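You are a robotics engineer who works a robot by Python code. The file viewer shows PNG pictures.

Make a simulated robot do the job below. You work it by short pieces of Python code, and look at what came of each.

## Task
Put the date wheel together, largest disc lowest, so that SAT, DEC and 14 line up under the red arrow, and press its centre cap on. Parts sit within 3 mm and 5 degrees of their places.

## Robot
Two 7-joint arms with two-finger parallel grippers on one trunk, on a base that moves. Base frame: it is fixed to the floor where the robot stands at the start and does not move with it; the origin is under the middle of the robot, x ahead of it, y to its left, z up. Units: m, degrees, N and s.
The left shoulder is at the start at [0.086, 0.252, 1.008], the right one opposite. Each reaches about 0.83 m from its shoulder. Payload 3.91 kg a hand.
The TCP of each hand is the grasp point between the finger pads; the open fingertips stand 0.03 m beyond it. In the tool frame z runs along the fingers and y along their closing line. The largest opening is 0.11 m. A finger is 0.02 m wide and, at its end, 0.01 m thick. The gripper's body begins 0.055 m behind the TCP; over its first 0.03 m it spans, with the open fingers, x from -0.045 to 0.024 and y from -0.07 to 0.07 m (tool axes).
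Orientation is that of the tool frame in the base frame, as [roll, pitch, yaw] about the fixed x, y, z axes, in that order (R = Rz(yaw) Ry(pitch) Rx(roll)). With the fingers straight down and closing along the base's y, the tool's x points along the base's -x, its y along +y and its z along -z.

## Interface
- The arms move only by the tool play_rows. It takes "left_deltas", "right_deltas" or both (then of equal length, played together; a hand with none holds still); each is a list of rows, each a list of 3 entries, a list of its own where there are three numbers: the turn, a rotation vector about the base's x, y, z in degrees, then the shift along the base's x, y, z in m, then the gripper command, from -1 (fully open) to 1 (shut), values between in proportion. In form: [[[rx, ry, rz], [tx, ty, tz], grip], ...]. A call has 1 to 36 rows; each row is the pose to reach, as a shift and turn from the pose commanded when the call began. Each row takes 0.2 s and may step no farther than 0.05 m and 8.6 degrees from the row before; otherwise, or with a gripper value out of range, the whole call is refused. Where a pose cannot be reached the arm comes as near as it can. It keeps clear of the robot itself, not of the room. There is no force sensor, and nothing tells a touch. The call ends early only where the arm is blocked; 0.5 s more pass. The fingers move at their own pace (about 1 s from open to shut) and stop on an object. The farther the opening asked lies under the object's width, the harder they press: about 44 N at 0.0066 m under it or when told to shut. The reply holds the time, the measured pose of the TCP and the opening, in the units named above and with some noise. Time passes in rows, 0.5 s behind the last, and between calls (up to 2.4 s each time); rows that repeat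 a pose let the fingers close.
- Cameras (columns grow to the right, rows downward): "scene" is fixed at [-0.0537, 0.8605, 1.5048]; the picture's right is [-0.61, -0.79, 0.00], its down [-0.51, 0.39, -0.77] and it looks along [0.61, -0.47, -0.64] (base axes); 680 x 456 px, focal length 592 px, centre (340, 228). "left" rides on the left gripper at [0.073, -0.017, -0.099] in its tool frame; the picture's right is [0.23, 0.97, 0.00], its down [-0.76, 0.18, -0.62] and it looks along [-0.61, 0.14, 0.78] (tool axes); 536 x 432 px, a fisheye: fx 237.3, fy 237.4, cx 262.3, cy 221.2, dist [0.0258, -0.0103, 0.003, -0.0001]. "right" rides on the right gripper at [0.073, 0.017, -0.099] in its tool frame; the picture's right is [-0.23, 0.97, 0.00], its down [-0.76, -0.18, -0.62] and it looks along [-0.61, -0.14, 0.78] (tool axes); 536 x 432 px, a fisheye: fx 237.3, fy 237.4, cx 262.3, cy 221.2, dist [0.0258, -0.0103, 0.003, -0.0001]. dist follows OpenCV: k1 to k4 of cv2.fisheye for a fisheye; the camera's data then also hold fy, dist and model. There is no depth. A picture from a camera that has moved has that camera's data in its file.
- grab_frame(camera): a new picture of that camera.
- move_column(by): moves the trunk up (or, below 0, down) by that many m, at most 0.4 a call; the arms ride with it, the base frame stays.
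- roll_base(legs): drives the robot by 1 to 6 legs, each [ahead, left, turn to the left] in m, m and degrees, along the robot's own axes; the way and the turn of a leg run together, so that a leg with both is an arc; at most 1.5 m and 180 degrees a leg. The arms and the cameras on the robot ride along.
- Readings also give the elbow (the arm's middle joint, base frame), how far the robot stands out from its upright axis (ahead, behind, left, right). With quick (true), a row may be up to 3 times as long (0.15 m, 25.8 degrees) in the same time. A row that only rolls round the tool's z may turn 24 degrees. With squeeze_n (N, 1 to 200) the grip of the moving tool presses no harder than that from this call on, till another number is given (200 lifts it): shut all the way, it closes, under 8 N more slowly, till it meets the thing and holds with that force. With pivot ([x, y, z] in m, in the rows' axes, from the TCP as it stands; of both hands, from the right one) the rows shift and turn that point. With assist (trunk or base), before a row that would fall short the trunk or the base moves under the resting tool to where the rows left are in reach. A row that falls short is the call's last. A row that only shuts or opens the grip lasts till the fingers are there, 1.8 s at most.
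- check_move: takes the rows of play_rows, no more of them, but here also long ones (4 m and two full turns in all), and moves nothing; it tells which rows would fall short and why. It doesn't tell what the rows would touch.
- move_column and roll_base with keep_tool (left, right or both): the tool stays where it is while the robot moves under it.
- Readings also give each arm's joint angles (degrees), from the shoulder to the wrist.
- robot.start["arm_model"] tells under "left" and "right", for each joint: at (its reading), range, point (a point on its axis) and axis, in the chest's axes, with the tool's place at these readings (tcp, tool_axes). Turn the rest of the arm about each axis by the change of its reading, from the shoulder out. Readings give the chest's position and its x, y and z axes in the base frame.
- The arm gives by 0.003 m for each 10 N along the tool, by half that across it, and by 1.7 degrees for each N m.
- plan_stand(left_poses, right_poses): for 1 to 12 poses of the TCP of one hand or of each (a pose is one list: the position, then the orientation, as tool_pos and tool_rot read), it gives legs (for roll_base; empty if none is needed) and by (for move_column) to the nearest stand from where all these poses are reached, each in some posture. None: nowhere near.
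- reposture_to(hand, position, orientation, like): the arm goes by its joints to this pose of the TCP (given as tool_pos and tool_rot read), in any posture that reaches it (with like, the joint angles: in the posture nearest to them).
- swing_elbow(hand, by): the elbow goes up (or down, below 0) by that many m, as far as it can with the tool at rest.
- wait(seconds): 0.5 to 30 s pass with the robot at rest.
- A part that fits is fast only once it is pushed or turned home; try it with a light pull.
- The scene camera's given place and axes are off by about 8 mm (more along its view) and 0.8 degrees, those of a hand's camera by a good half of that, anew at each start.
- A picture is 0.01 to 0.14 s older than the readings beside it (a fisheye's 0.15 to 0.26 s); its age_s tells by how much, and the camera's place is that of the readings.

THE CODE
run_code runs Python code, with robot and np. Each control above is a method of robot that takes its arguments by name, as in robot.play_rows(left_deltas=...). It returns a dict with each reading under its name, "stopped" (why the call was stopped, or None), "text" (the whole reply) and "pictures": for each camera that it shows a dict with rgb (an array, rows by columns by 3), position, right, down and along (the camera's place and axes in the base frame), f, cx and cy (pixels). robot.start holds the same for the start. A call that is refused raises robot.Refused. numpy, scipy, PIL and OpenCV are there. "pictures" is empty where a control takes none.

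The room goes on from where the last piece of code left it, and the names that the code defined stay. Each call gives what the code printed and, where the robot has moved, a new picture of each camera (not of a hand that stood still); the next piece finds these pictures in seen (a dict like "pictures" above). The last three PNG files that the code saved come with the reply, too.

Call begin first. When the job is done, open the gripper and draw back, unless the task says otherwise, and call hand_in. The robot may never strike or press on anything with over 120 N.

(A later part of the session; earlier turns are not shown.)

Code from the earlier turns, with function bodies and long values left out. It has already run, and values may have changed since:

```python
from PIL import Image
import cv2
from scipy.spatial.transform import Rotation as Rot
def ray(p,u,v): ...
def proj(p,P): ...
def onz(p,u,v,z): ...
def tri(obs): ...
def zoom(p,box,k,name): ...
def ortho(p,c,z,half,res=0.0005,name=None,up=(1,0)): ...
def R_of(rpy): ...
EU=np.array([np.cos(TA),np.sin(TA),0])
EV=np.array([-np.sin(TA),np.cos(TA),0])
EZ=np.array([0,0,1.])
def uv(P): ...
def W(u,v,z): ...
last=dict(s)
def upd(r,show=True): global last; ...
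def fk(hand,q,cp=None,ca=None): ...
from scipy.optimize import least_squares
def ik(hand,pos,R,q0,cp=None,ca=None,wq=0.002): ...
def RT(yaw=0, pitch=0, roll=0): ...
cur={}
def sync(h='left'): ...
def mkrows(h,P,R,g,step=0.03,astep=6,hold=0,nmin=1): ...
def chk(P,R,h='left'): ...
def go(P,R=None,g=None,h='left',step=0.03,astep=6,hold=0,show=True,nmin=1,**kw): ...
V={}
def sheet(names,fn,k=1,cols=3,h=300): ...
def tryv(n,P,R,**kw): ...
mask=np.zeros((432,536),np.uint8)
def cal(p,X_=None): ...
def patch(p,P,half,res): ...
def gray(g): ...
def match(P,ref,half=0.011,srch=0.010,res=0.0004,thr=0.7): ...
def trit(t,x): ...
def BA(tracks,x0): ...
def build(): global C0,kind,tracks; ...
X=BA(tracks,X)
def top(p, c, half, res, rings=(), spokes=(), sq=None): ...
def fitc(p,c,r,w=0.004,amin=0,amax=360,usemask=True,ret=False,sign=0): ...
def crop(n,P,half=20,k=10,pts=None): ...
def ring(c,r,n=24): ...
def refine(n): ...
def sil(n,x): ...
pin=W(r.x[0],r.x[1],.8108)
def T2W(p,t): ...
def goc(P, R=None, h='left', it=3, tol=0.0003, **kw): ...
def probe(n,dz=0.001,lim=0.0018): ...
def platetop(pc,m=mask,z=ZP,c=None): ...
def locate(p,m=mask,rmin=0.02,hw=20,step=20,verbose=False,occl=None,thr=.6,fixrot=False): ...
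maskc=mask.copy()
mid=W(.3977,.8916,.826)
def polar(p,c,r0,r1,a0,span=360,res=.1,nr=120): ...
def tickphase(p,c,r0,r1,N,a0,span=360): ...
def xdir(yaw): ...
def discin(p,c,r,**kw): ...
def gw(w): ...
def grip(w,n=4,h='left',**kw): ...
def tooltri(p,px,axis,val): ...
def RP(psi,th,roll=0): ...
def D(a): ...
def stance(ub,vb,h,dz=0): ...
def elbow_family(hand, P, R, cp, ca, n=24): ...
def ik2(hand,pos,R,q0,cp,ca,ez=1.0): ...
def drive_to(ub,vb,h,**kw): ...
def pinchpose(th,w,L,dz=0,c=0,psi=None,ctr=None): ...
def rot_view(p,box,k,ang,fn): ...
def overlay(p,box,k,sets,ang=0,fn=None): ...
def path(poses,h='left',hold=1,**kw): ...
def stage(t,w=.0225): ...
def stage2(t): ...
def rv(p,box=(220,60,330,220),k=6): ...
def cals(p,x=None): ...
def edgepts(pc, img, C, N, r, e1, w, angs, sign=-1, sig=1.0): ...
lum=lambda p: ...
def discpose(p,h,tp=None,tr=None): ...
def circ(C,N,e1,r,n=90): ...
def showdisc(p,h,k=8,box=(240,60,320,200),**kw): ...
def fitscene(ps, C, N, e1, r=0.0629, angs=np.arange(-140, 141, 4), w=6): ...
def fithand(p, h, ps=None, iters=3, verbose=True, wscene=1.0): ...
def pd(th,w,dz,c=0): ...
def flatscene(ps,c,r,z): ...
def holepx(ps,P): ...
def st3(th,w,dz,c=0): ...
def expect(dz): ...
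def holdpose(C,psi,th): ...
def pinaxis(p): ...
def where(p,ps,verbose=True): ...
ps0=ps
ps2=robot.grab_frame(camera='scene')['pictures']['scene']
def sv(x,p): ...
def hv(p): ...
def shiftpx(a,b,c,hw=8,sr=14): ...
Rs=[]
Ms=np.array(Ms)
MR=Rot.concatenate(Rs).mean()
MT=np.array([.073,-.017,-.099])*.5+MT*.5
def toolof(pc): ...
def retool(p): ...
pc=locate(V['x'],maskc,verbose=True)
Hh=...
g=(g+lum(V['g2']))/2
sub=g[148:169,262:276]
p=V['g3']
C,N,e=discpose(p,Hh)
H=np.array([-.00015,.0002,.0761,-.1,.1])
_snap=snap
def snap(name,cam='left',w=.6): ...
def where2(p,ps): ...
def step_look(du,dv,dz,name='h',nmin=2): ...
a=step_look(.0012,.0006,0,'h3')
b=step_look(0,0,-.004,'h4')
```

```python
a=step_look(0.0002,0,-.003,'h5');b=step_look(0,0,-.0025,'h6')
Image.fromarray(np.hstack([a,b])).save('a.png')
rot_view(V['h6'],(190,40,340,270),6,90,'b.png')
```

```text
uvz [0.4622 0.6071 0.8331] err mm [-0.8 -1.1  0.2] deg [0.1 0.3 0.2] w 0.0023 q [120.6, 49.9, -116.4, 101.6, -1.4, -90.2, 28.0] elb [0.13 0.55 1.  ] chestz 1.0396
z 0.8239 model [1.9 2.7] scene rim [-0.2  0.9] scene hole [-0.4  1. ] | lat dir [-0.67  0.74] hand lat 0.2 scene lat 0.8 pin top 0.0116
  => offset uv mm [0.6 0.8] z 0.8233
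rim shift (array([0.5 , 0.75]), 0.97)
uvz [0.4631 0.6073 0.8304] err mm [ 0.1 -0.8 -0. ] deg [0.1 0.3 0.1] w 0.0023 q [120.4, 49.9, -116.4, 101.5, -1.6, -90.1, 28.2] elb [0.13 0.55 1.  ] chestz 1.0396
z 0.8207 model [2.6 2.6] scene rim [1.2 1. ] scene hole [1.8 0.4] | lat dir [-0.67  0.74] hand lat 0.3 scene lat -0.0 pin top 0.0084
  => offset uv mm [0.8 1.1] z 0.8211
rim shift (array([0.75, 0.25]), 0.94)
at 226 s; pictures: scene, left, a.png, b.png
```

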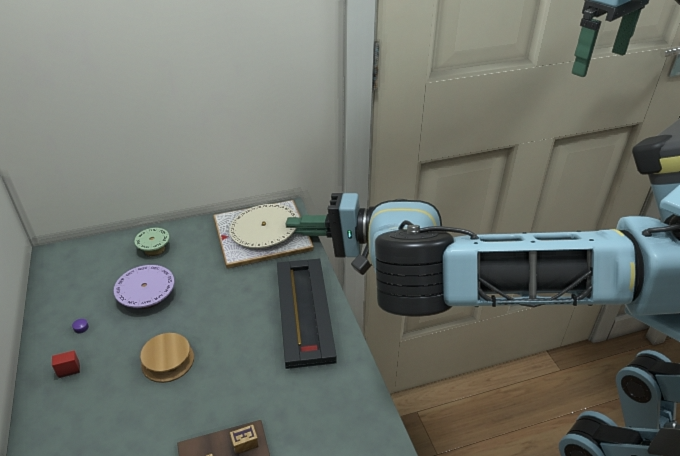

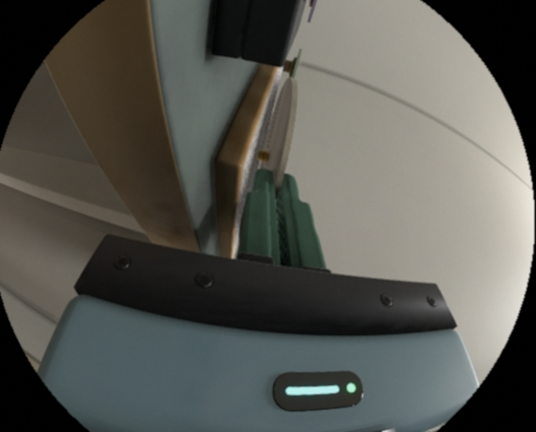

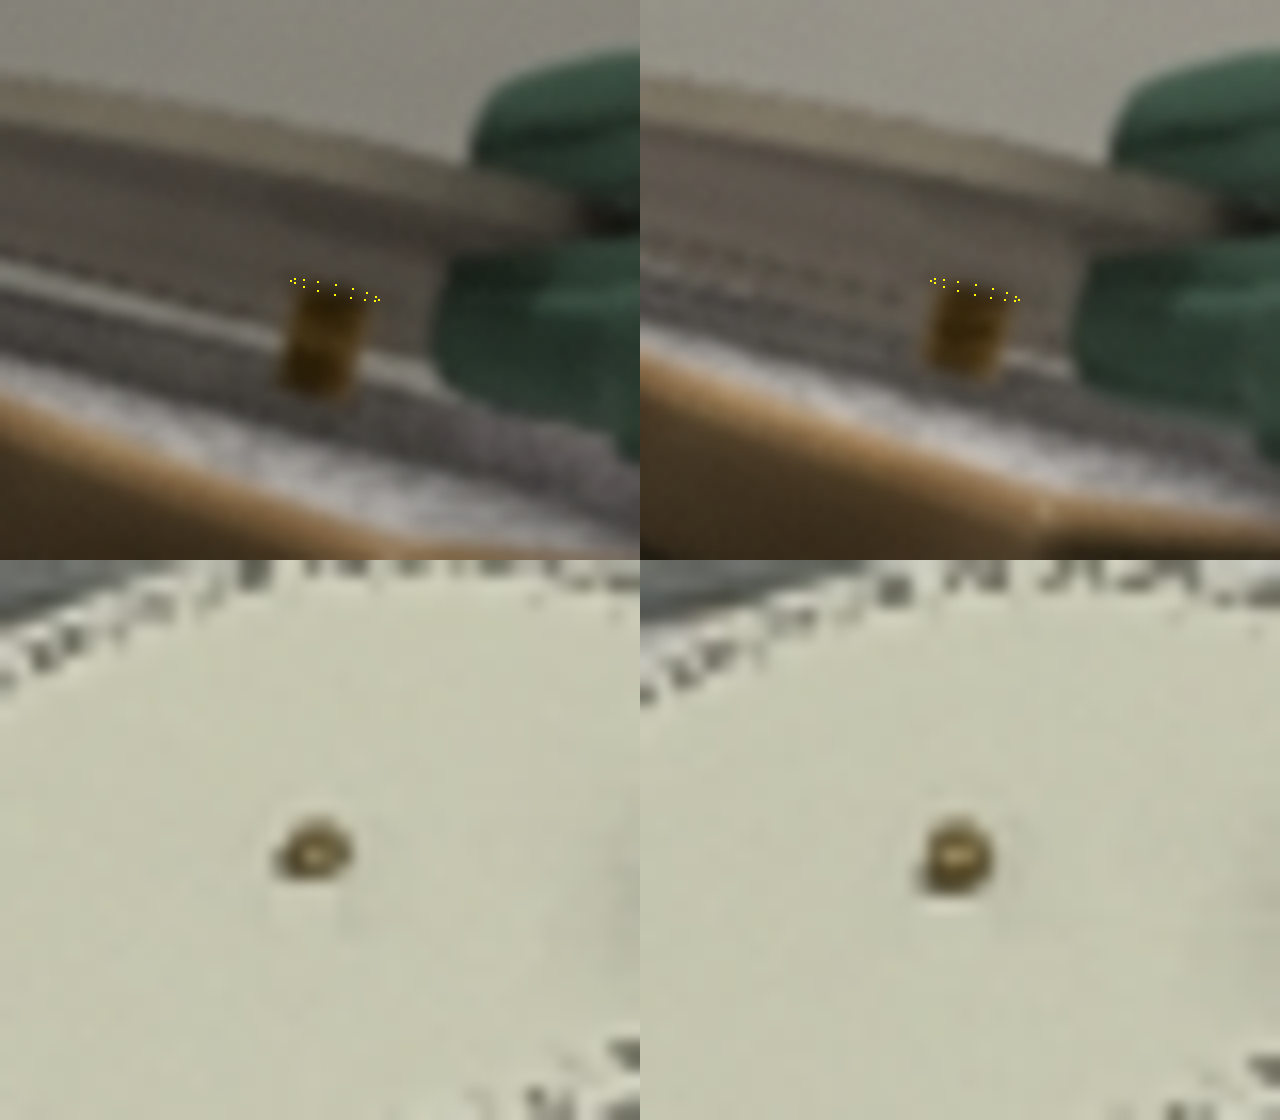

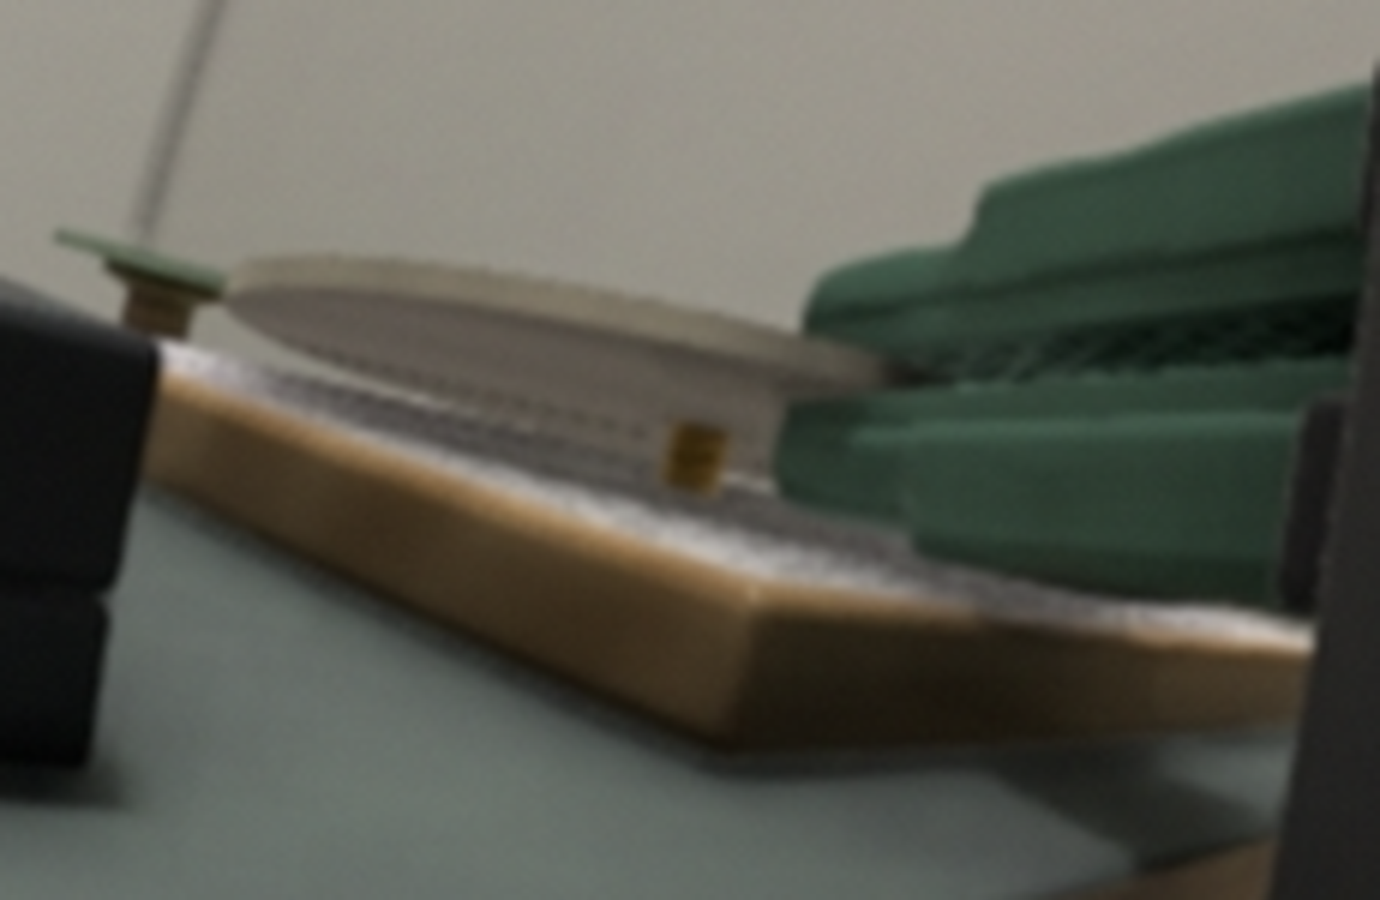

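```python
go(cur['left'][0]+EZ*.001,hold=1)
grip(.007,n=4,squeeze_n=200)
p=snap('i0');a=rv(p,(200,50,330,250),4)
go(cur['left'][0]-D(63.6)*.013,step=.001,hold=1)
p=snap('i1');b=rv(p,(200,50,330,250),4)
go(cur['left'][0]-D(63.6)*.012-EZ*.001,step=.0006,hold=1)
p=snap('i2');c=rv(p,(200,50,330,250),4)
go(cur['left'][0]-D(63.6)*.02+EZ*.002,step=.003,hold=1)
p=snap('i3');d=rv(p,(200,50,330,250),4)
Image.fromarray(np.vstack([np.hstack([a,b]),np.hstack([c,d])])).save('a.png')
ps=robot.grab_frame(camera='scene')['pictures']['scene']
Image.fromarray(top(cals(ps),pin+EZ*.003,.09,.0002,spokes=[90])).save('b.png')
```

```text
uvz [0.4622 0.6092 0.8308] err mm [-0.8  1.1 -0.6] deg [0.1 0.3 0.1] w 0.0023 q [120.5, 49.9, -116.4, 101.6, -1.5, -90.1, 28.1] elb [0.13 0.55 1.  ] chestz 1.0396
width 0.0065 None
uvz [0.4576 0.5971 0.8294] err mm [ 0.3  0.6 -2. ] deg [0.1 0.2 0.1] w 0.0065 q [120.7, 49.8, -117.2, 103.9, -1.4, -92.5, 28.7] elb [0.13 0.55 1.  ] chestz 1.0417
uvz [0.4513 0.5862 0.8301] err mm [-0.6  0.4 -0.3] deg [0.1 0.3 0.1] w 0.0064 q [120.3, 49.8, -117.0, 106.1, -1.7, -94.8, 28.6] elb [0.13 0.55 1.  ] chestz 1.0417
uvz [0.4422 0.5695 0.8313] err mm [-0.8  1.6 -1.1] deg [0.1 0.2 0.1] w 0.0064 q [119.8, 50.0, -116.6, 109.7, -2.1, -98.4, 28.4] elb [0.13 0.55 1.  ] chestz 1.0417
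at 240 s; pictures: scene, left, a.png, b.png
```

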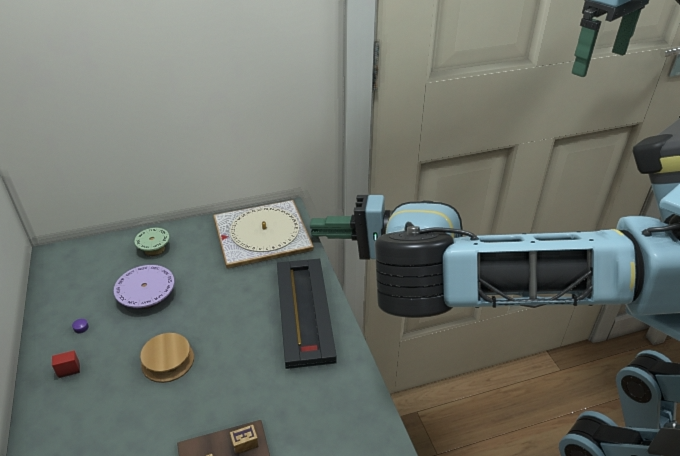

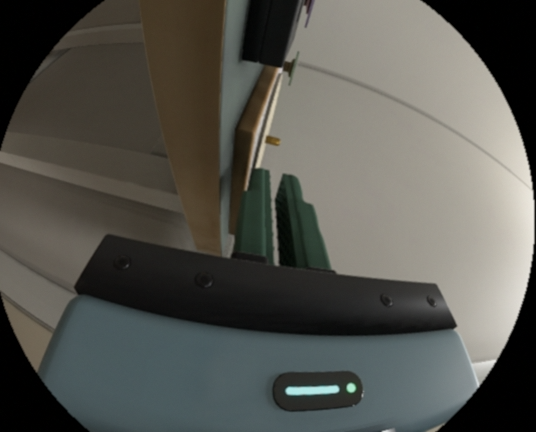

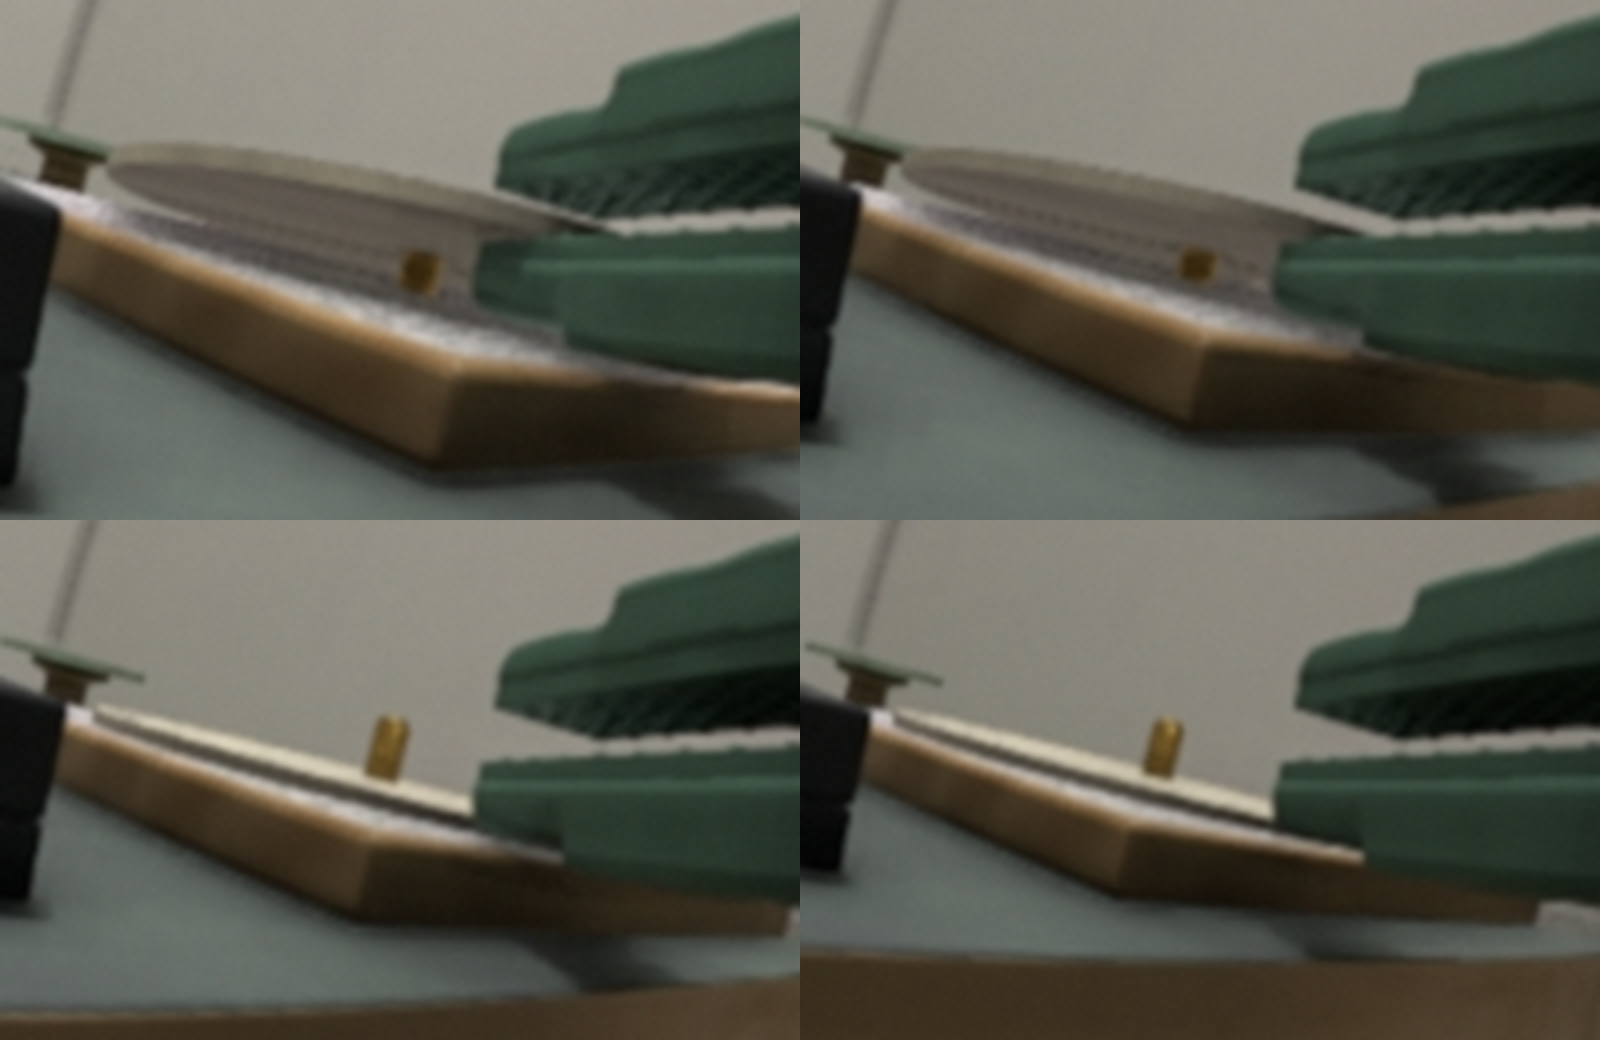

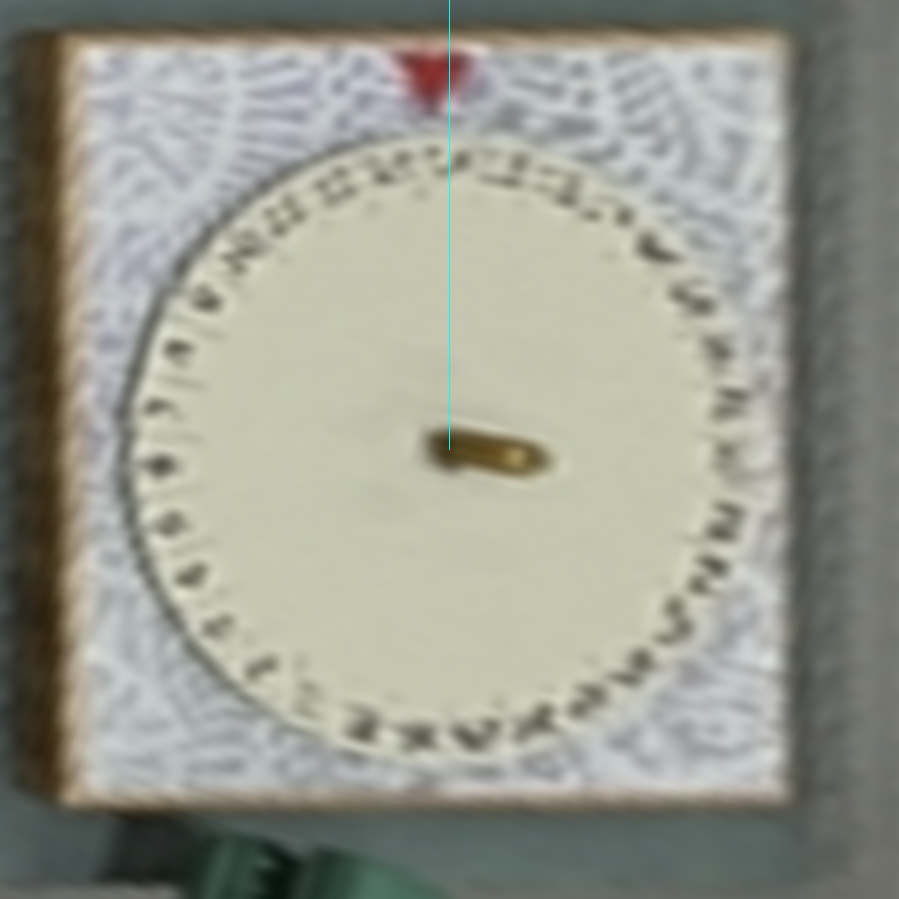

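```python
go(cur['left'][0]+EZ*.09,step=.02)
P=W(.36,.69,.95);chk(P,RT(0));go(P,RT(0),g=-1)
x,y,hd=last['robot x, y, heading']
r=upd(robot.roll_base(legs=[[0,0,float(-20-hd)]],keep_tool='left'));sync()
drive_to(.034,.227,0,keep_tool='left');
```

```text
uvz [0.4416 0.5684 0.9221] err mm [-1.4  0.6 -0.3] deg [0.1 0.4 0.1] w 0.0064 q [130.6, 54.1, -113.3, 116.9, 5.2, -99.4, 19.2] elb [0.11 0.56 1.04] chestz 1.0401
every row is in reach
uvz [0.3599 0.6896 0.9496] err mm [-0.1 -0.4 -0.4] deg [-0.5 -0.2 -0.1] w 0.11 q [135.2, 57.8, -87.2, 62.1, 89.8, -103.3, -19.9] elb [0.09 0.56 1.07] chestz 1.0401
stopped None | {'left_tool_pos': [0.5772, 0.5206, 0.9468], 'left_tool_rot': [179.9, -0.3, 159.4], 'left_grip_width': 0.11, 'left_joint angles': [137.5, 98.7, -79.0, 79.1, 83.0, -113.0, -21.6], 'left_elbow': [0.2939, 0.4896, 1.0222], 'right_tool_pos': [0.386, -0.1453, 1.1417], 'right_elbow': [0.2938, -0.4066, 1.1931], 'robot x, y, heading': [0.0361, -0.0403, -20.3], 'stands out': [0.446, 0.318, 0.786, 0.321], 'chest position': [0.098, -0.0657, 1.032]}
stopped None | {'left_tool_pos': [0.577, 0.521, 0.9495], 'left_tool_rot': [179.9, 0.0, 159.6], 'left_grip_width': 0.11, 'left_joint angles': [132.0, 97.1, -73.3, 125.8, 103.8, -110.0, 30.6], 'left_elbow': [0.3731, 0.7203, 1.0268], 'right_tool_pos': [0.4582, 0.0946, 1.1435], 'right_elbow': [0.3689, -0.1633, 1.1937], 'robot x, y, heading': [0.105, 0.1949, -20.0], 'stands out': [0.446, 0.318, 0.653, 0.321], 'chest position': [0.1705, 0.1755, 1.0324]}
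base uv [0.032  0.2191] tcp [0.364  0.6869 0.9495] r elbow [ 0.4025 -0.0273  1.1937]
at 255 s; pictures: scene, right, left
```

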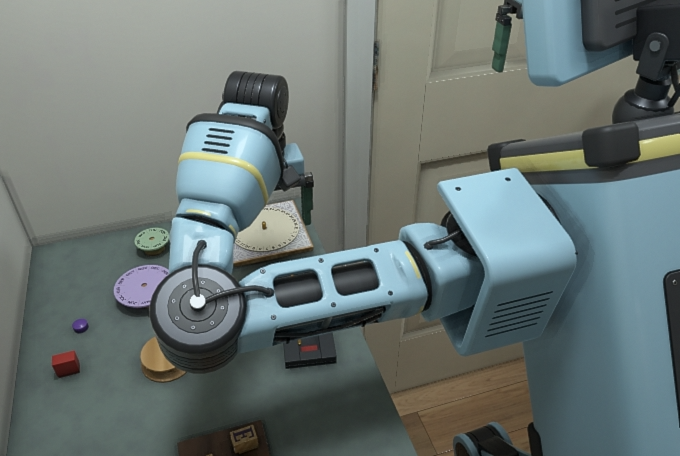

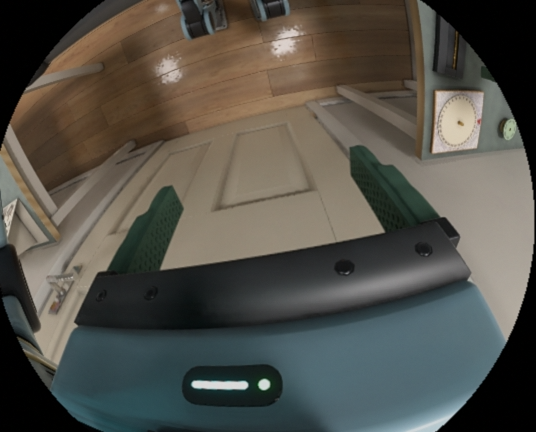

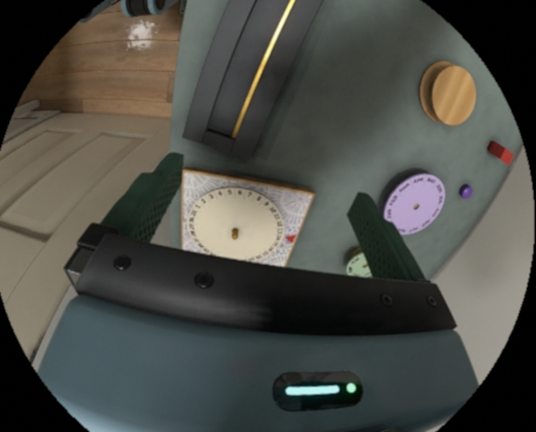

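```python
upd(robot.swing_elbow(hand='left',by=0.04),False)
go(W(.47,.675,.90),RT(0))
p=snap('j0')
def loc2(p,m=mask,occl=None,verbose=True):
    pc=locate(p,m,rmin=.0745,hw=17,step=10,verbose=verbose,occl=occl)
    pc['tp'],pc['tr']=toolof(pc);pc['done']=True;return pc
pc=loc2(p)
def fitflat(pc,c,r,angs=np.arange(0,360,3.),m=mask,sign=0,ws=(3,1.5,1.2),freer=True):
    c=np.array(c,float);img=lum(pc)
    for w in ws:
        q,n,g,d=edgepts(pc,img,c,EZ,r,EU,w,angs,sign=sign);qi=q.round().astype(int)
        ok=(qi[:,0]>=0)&(qi[:,0]<536)&(qi[:,1]>=0)&(qi[:,1]<432);ok[ok]=m[qi[ok,1],qi[ok,0]]>0
        f=lambda x:((proj(pc,np.r_[x[:2],c[2]]+(r+x[2]*freer)*d)-q)*n).sum(1)[ok]
        r_=least_squares(f,np.r_[c[:2],0],x_scale=.001,loss='cauchy',f_scale=.2);c[:2]=r_.x[:2]
    return c,r+r_.x[2]*freer,np.median(abs(r_.fun)),ok.sum()
def top2(pc,c,half,res,spokes=(90,)):
    o=ortho(pc,c,c[2],half,res,up=EV[:2]).copy();n=o.shape[0]
    for a in spokes: cv2.line(o,(n//2,n//2),(int(n/2+n*np.cos(np.radians(a))),int(n/2-n*np.sin(np.radians(a)))),(0,255,255),1)
    return o
print('14 at',tickphase(pc,pin+EZ*.003,.048,.052,31,90.1))
Image.fromarray(top2(pc,pin+EZ*.003,.09,.00018)).save('a.png')
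print('tool',uv(pc['tp']),'cmd',uv(cur['left'][0]))
```

```text
uvz [0.4685 0.6733 0.8998] err mm [-1.5 -1.7 -0.2] deg [0.2 0.3 0.1] w 0.11 q [90.9, 78.1, -39.7, 111.4, 90.2, -108.6, 30.7] elb [0.2  0.8  0.99] chestz 1.0322
n 316 med 0.06 d [ 0.  -0.  -0.2] [ 0.13 -0.04 -0.03]
14 at 90.19354838709674
tool [0.4684 0.6741 0.8986] cmd [0.47  0.675 0.9  ]
at 259 s; pictures: scene, left, a.png
```

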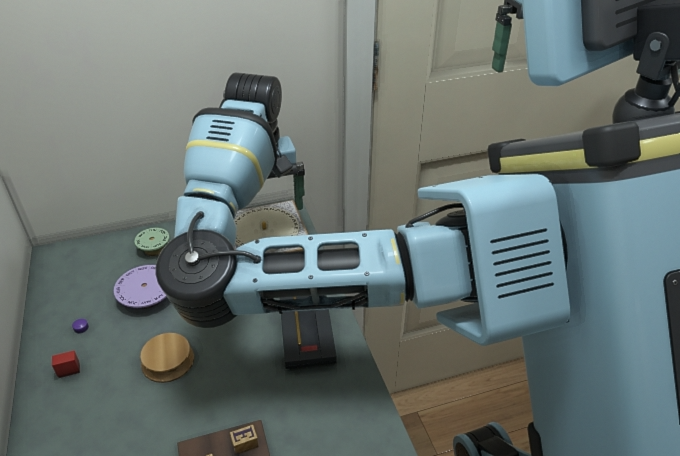

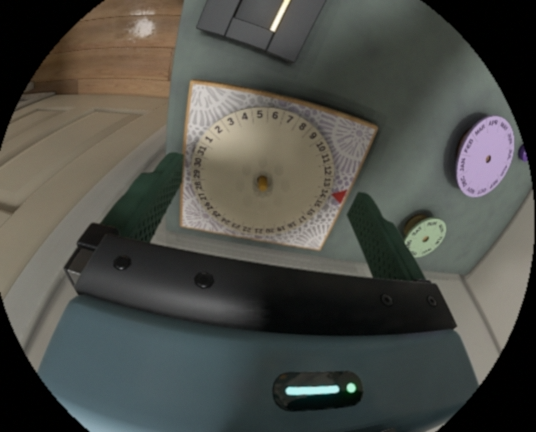

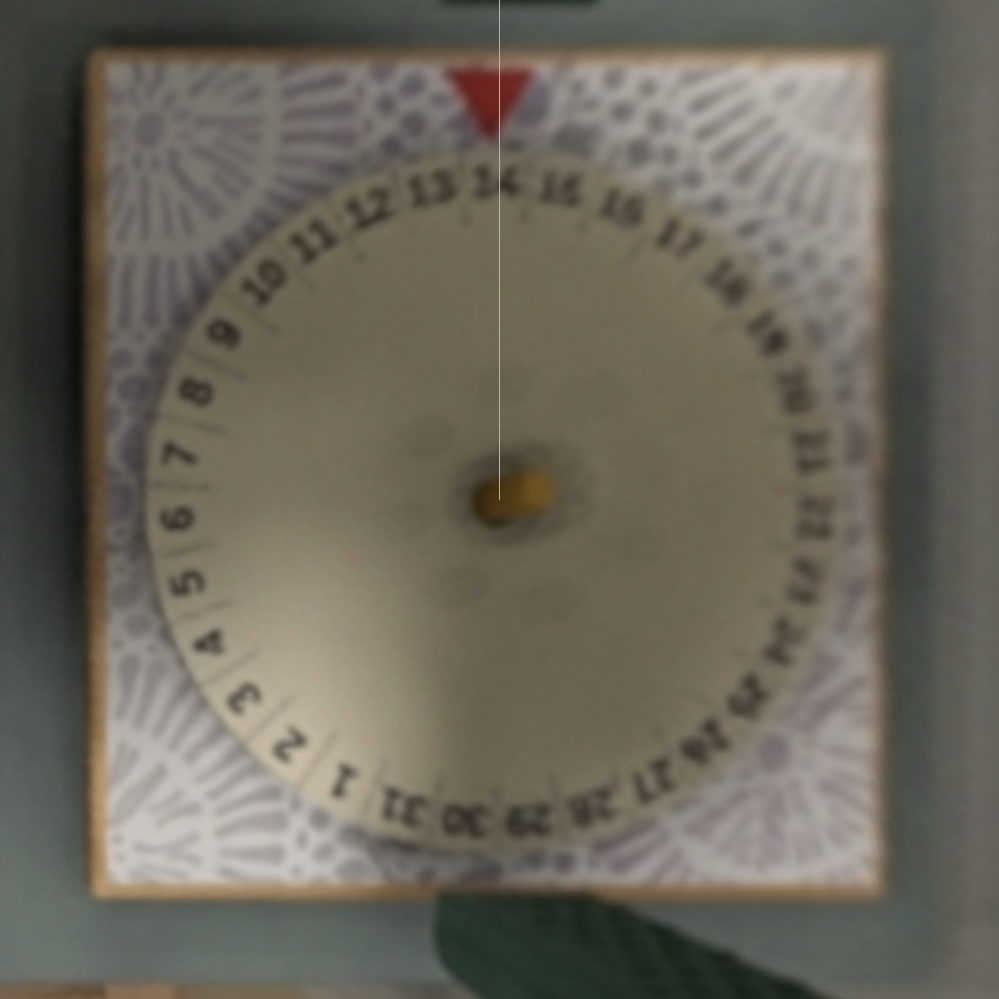

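```python
YM=-115.25
go(W(.42,.78,.91),RT(-50))
P=mid*[1,1,0]+EZ*.885;chk(P,RT(YM));go(P,RT(YM))
p=snap('m0');pc=cal(p)
c,r,res,n=fitflat(pc,mid,.0472,sign=-1);print(uv(c),r,res,n,'in tool',p['tr'].inv().apply(c-p['tp']),'DEC',tickphase(pc,c,.031,.036,12,330))
```

```text
uvz [0.4198 0.7783 0.908 ] err mm [-0.2 -1.7 -2. ] deg [ 0.1  0.  -0.1] w 0.11 q [84.6, 97.0, -40.8, 105.4, 96.9, -98.0, -39.1] elb [0.12 0.81 1.05] chestz 1.0321
every row is in reach
uvz [0.3985 0.8906 0.8843] err mm [ 0.8 -1.  -0.7] deg [-0.1  0.1 -0.2] w 0.11 q [81.8, 101.0, -45.9, 87.1, 97.6, -92.2, -126.0] elb [0.1  0.81 1.06] chestz 1.0284
[0.3975 0.8909 0.826 ] 0.04714297233682603 0.07070141721042852 120 in tool [ 0.0006 -0.0004  0.059 ] DEC 329.8999999999999
at 264 s; pictures: scene, left
```

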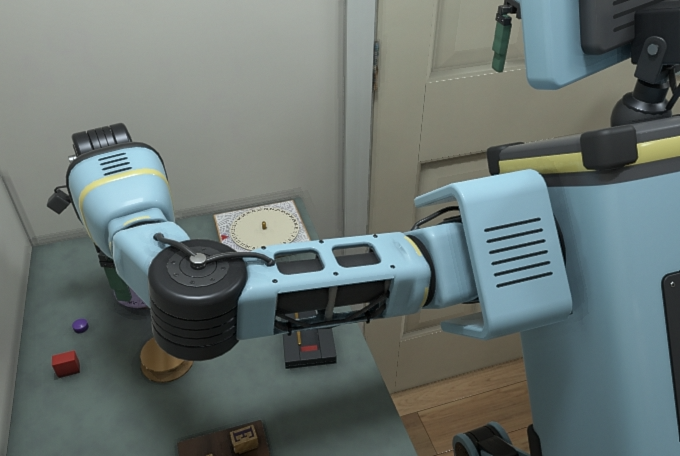

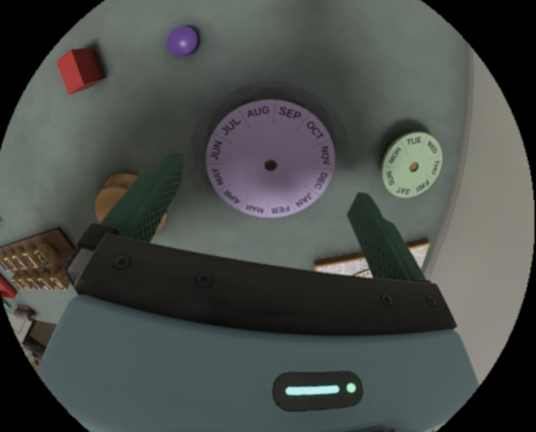

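```python
def intool(p,t0,r,m=mask,angs=np.arange(0,360,3.),tilt=False,ws=(4,1.5,1.2),sign=-1,verbose=True):
    # top rim of a disc in the tool frame, known radius
    pc=cal(dict(p,position=p['position'])) if not p.get('done') else p;img=lum(p);x=np.r_[t0[:3],0,0] if len(t0)==3 else np.array(t0,float)
    def pose(x):
        Rd=p['tr']*Rot.from_euler('xy',x[3:5],degrees=True);return p['tp']+p['tr'].apply(x[:3]),Rd.apply([0,0,-1]),Rd.apply([1,0,0])
    for w in ws:
        C,N,e=pose(x);q,n,g,d=edgepts(pc,img,C,N,r,e,w,angs,sign=sign);qi=q.round().astype(int)
        ok=(qi[:,0]>=0)&(qi[:,0]<536)&(qi[:,1]>=0)&(qi[:,1]<432);ok[ok]=m[qi[ok,1],qi[ok,0]]>0
        def f(x):
            C,N,e=pose(x);a=np.radians(angs)
            return np.r_[((proj(pc,C+r*(np.cos(a)[:,None]*e+np.sin(a)[:,None]*np.cross(N,e)))-q)*n).sum(1)[ok],x[3:]*(.02 if tilt else 20)]
        r_=least_squares(f,x,x_scale=[.001]*3+[1,1],loss='cauchy',f_scale=.2);x=r_.x
    if verbose:print('in tool mm',(x[:3]*1000).round(2),'tilt',x[3:].round(2),'res %.2f n %d'%(np.median(abs(r_.fun)),ok.sum()))
    return x
intool(p,[0,0,.059],.04715)
go(cur['left'][0]+RT(YM).apply([.0004,-.0003,0])-EZ*.0335,step=.006,hold=1)
p=snap('m1');t=intool(p,[0,0,.0255],.04715)
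zoom(p,(130,60,430,280),5,'a.png')
```

```text
in tool mm [ 0.54 -0.33 59.22] tilt [-0. -0.] res 0.10 n 120
uvz [0.398  0.8919 0.8509] err mm [ 0.4 -0.2 -0.6] deg [-0.2  0.1  0.1] w 0.11 q [80.0, 101.3, -50.5, 87.9, 98.3, -85.7, -125.8] elb [0.11 0.8  1.06] chestz 1.0284
in tool mm [ 0.09  0.05 24.6 ] tilt [-0.   -0.47] res 0.11 n 117
at 266 s; pictures: scene, left, a.png
```

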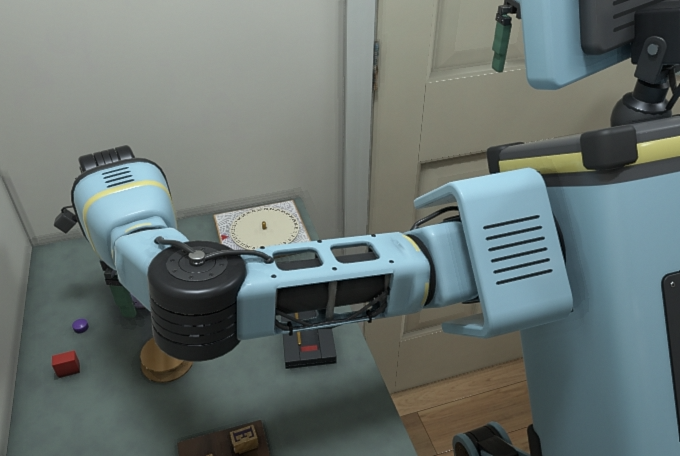

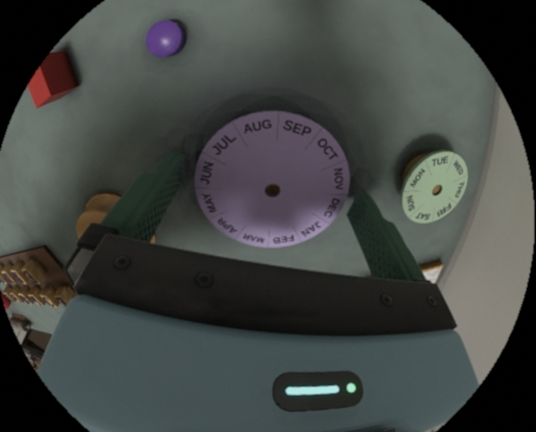

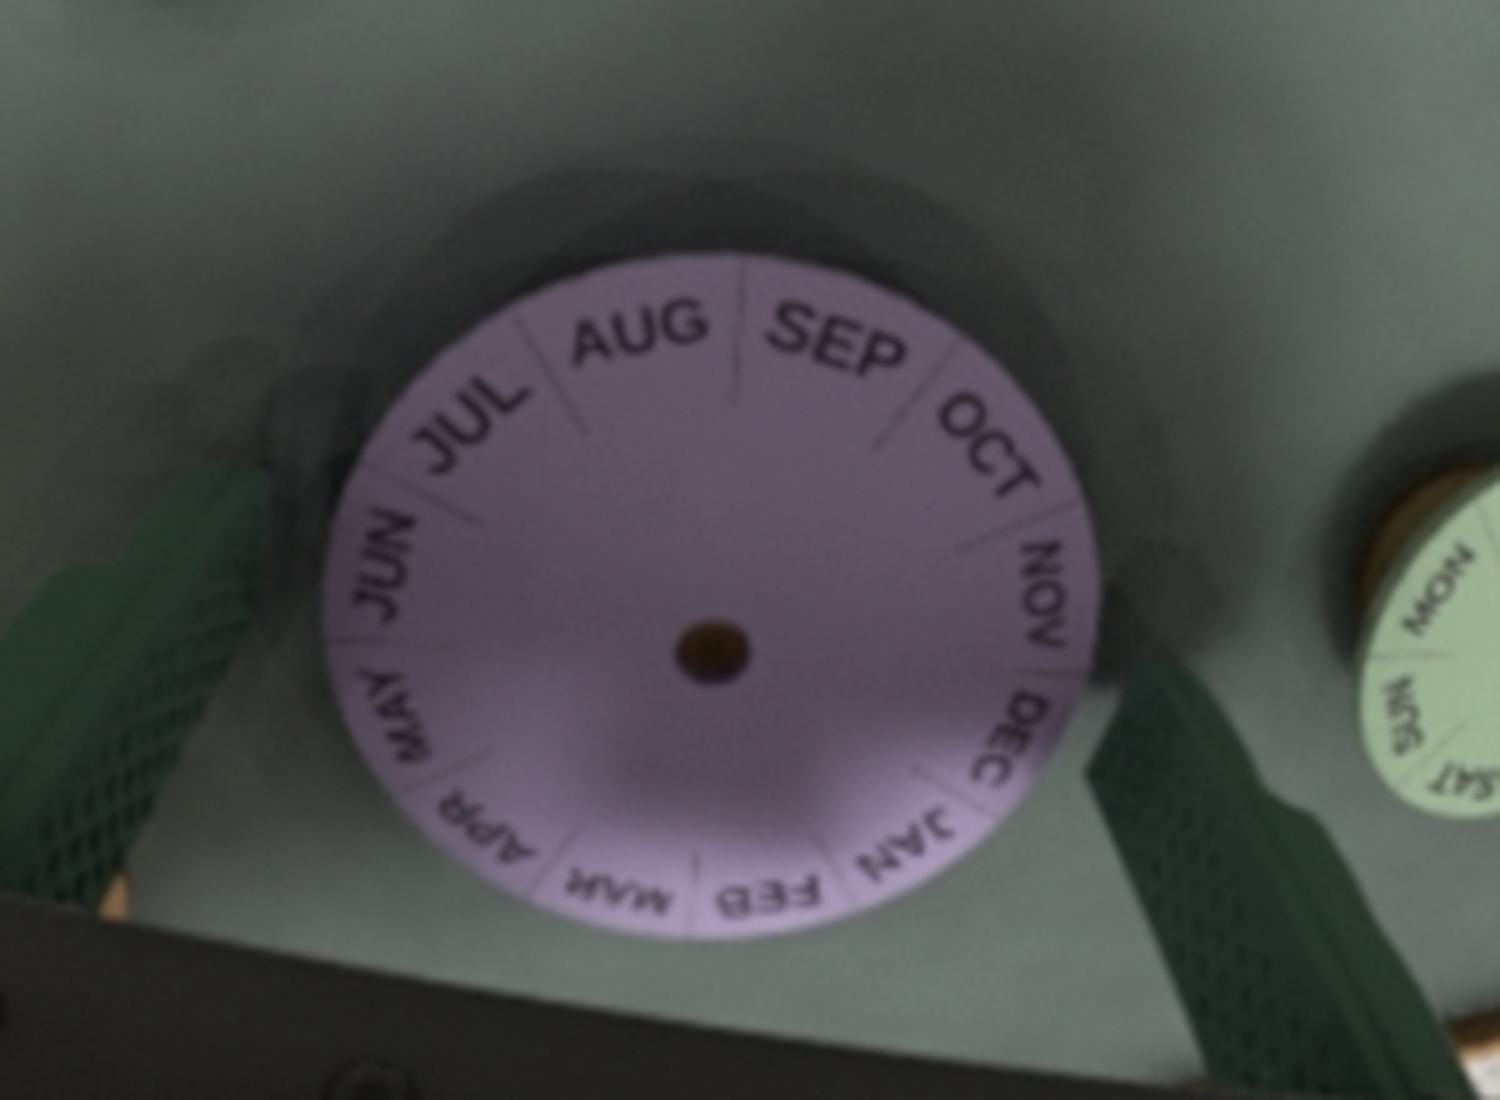

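```python
grip(0,n=8,squeeze_n=10)
def gmask(w):
    # picture mask for a given opening
    p=V['m1'];pc=cal(p);m=np.zeros((432,536),np.uint8);cv2.circle(m,(264,218),256,255,-1)
    cv2.fillPoly(m,[np.array([(0,432),(0,330),(58,262),(84,218),(98,226),(260,259),(446,280),(470,340),(536,432)])],0)
    for sg in(-1,1):
        pts=np.array([T2W(p,[x,sg*(w/2+y),z]) for x in(-.0115,.0115) for y,z in((-.001,.032),(.011,.032),(.017,.005),(.02,-.05),(-.001,-.05))])
        cv2.fillConvexPoly(m,cv2.convexHull(proj(pc,pts).round().astype(np.int32)),0)
    return m
mm_=gmask(.094)
p=snap('m2');t=intool(p,t,.04715,mm_,tilt=True)
go(cur['left'][0]+EZ*.008,step=.002,hold=1)
p=snap('m3');t=intool(p,t,.04715,mm_,tilt=True)
p=snap('m4',w=3);t=intool(p,t,.04715,mm_,tilt=True);print(last['left_grip_width'])
print('DEC',tickphase(cal(p),T2W(p,t[:3]),.031,.036,12,330))
```

```text
width 0.0929 None
in tool mm [ 0.06 -0.22 24.61] tilt [-0.31 -0.53] res 0.10 n 98
uvz [0.3979 0.8921 0.8585] err mm [ 0.3 -0.  -1. ] deg [-0.2  0.1  0.1] w 0.0929 q [80.2, 101.3, -49.3, 87.6, 98.2, -87.2, -125.9] elb [0.11 0.8  1.06] chestz 1.0284
in tool mm [ 0.03 -0.2  24.81] tilt [-0.44 -0.73] res 0.09 n 98
in tool mm [ 0.04 -0.23 24.73] tilt [-0.41 -0.6 ] res 0.09 n 98
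0.0929
DEC 329.8999999999999
at 275 s; pictures: scene, left
```

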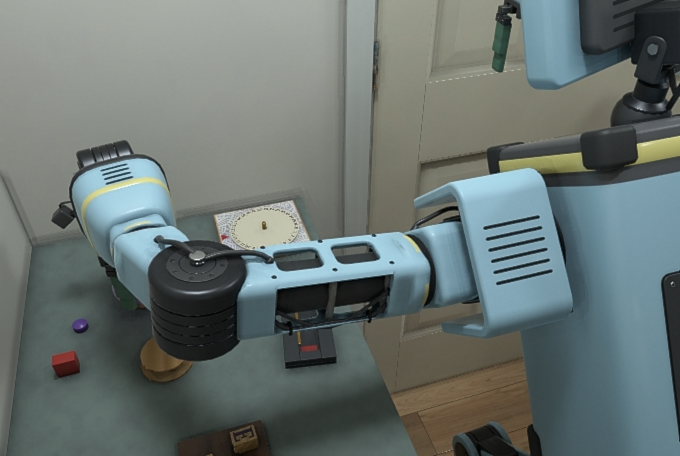

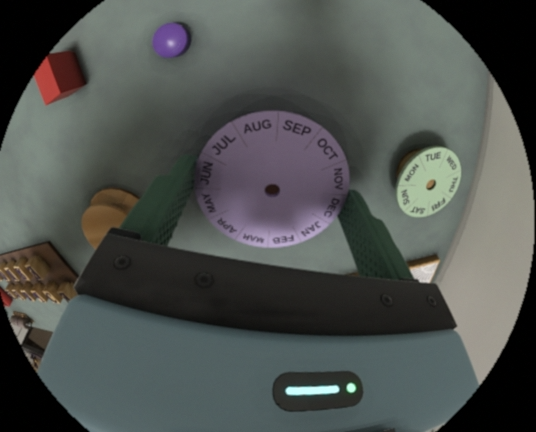

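```python
TM=t.copy()
go(cur['left'][0]+EZ*.035,step=.01)
go(W(.43,.74,.893),RT(5),step=.012,astep=5)
P=pin*[1,1,0]+EZ*.875;chk(P,RT(5));go(P,step=.012)
go(pin*[1,1,0]+EZ*.8625,step=.004,hold=1)
def heldmask(m,t,r):
    p=V['m1'];pc=cal(p);m=m.copy()
    pts=np.array([T2W(p,t[:3]+[(r+.002)*np.cos(a),(r+.002)*np.sin(a),dz]) for a in np.linspace(0,6.28,40) for dz in(0,.004)])
    cv2.fillConvexPoly(m,cv2.convexHull(proj(pc,pts).round().astype(np.int32)),0);return m
def overpin(name,t,r,m,N,rt):
    p=snap(name);t2=intool(p,t,r,m,tilt=True,sign=0);pc=loc2(p,heldmask(m,t,r))
    C=T2W(pc,t[:3]);a=tickphase(pc,C,*rt,N,90.1)
    print('hole-pin mm',(uv(C-pin)[:2]*1000).round(2),'disc top z %.4f'%C[2],'tip z %.4f'%(pc['tp'][2]-.0304),'label',round(a,1),'tilt',(pc['tr']*RT(0).inv()).as_rotvec(degrees=True).round(2))
    return pc,C
pc,C=overpin('m5',TM,.04715,mm_,12,(.031,.036))
zoom(V['m5'],(130,60,430,280),5,'a.png')
```

```text
uvz [0.3974 0.8916 0.895 ] err mm [-0.2 -0.5  0.5] deg [-0.1  0.1  0. ] w 0.0929 q [81.2, 101.2, -44.0, 86.9, 97.6, -93.5, -125.9] elb [0.1  0.81 1.06] chestz 1.0284
uvz [0.4323 0.7404 0.8934] err mm [2.3 0.4 0.4] deg [ 0.1  0.3 -0.2] w 0.0929 q [78.5, 93.4, -34.1, 110.0, 95.8, -98.4, 23.3] elb [0.13 0.81 1.03] chestz 1.0287
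every row is in reach
uvz [0.4956 0.6735 0.8732] err mm [ 1.1 -0.5 -1.8] deg [ 0.2  0.3 -0.3] w 0.0929 q [86.0, 72.2, -35.4, 106.9, 84.3, -109.8, 33.2] elb [0.23 0.79 0.97] chestz 1.03
uvz [0.4936 0.6744 0.8615] err mm [-1.   0.4 -1. ] deg [ 0.1  0.3 -0.3] w 0.0929 q [84.3, 72.6, -35.7, 107.2, 83.6, -107.9, 33.0] elb [0.22 0.79 0.96] chestz 1.03
in tool mm [-0.45  0.16 24.8 ] tilt [ 0.86 -0.65] res 0.20 n 98
n 210 med 0.08 d [ 0.2 -0.   0.3] [ 0.14 -0.16 -0.03]
hole-pin mm [-0.52 -0.42] disc top z 0.8366 tip z 0.8309 label 89.8 tilt [-0.04  0.39  4.6 ]
at 285 s; pictures: scene, left, a.png
```

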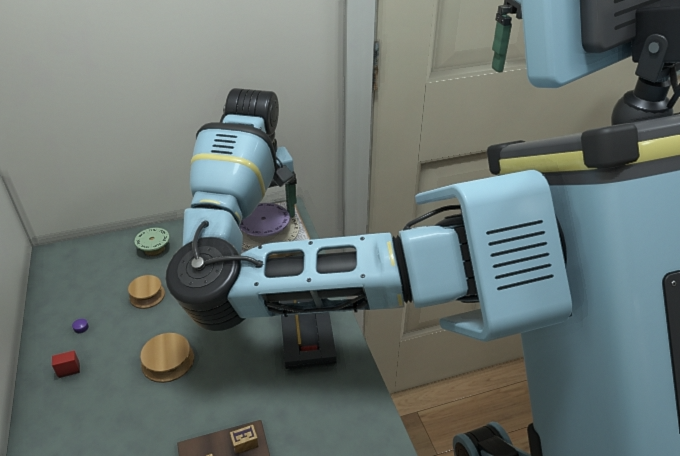

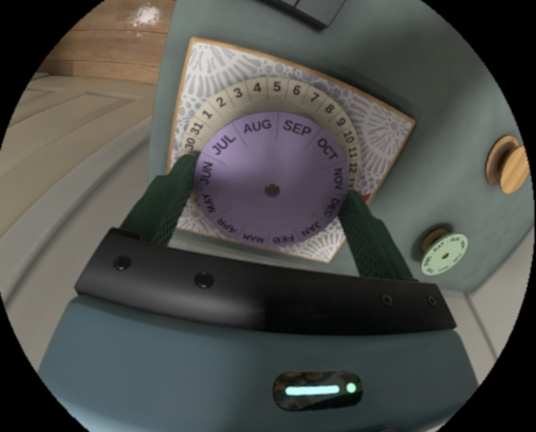

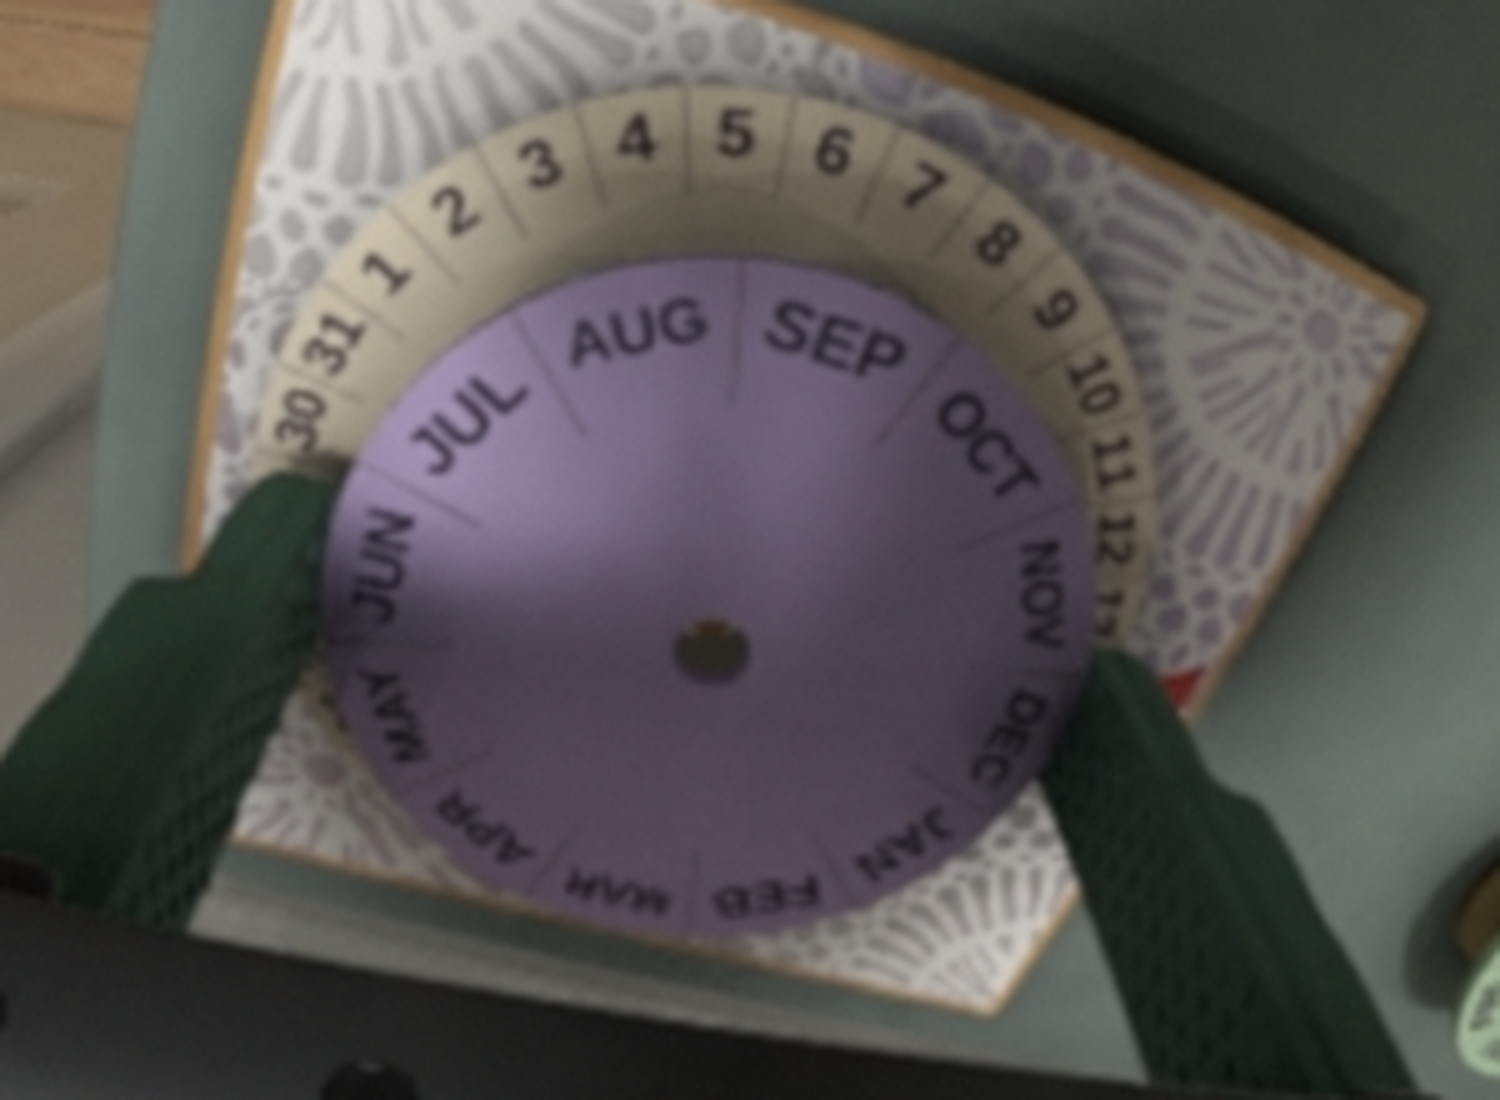

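```python
Rn=Rot.from_rotvec([0,-.3,.3],degrees=True)*cur['left'][1]
go(cur['left'][0]+W(.0005,.0004,-.005),Rn,step=.002,hold=1)
pc,C=overpin('m6',TM,.04715,mm_,12,(.031,.036))
e=(C-pin)*[1,1,0]
go(cur['left'][0]-e*.8-EZ*.004,step=.001,hold=1)
pc,C=overpin('m7',TM,.04715,mm_,12,(.031,.036))
Image.fromarray(np.hstack([np.array(Image.fromarray(V[n]['rgb']).crop((242,160,302,220)).resize((600,600),Image.BICUBIC)) for n in ('m6','m7')])).save('a.png')
```

```text
uvz [0.4949 0.6735 0.857 ] err mm [-0.2 -0.9 -0.5] deg [-0.  -0.1 -0.2] w 0.0929 q [83.5, 72.9, -35.8, 107.8, 82.9, -106.5, 33.6] elb [0.22 0.79 0.96] chestz 1.03
in tool mm [-0.31  0.05 24.45] tilt [ 0.75 -0.15] res 0.19 n 98
n 211 med 0.08 d [0.5 0.4 0.2] [ 0.21 -0.1  -0.16]
hole-pin mm [ 0.46 -0.62] disc top z 0.8313 tip z 0.8257 label 90.3 tilt [-0.09 -0.25  5.11]
uvz [0.4946 0.6746 0.8518] err mm [-0.1 -0.3 -1.7] deg [-0.  -0.1 -0.2] w 0.0929 q [82.7, 73.2, -35.9, 107.8, 82.8, -105.8, 33.5] elb [0.22 0.79 0.96] chestz 1.03
in tool mm [-0.5   0.17 24.34] tilt [-0.65 -1.72] res 0.19 n 98
n 204 med 0.08 d [ 0.   0.1 -1.4] [ 0.12 -0.08 -0.05]
hole-pin mm [-0.35  0.37] disc top z 0.8272 tip z 0.8215 label 90.3 tilt [-0.06 -0.28  5.11]
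at 288 s; pictures: scene, left, a.png
```

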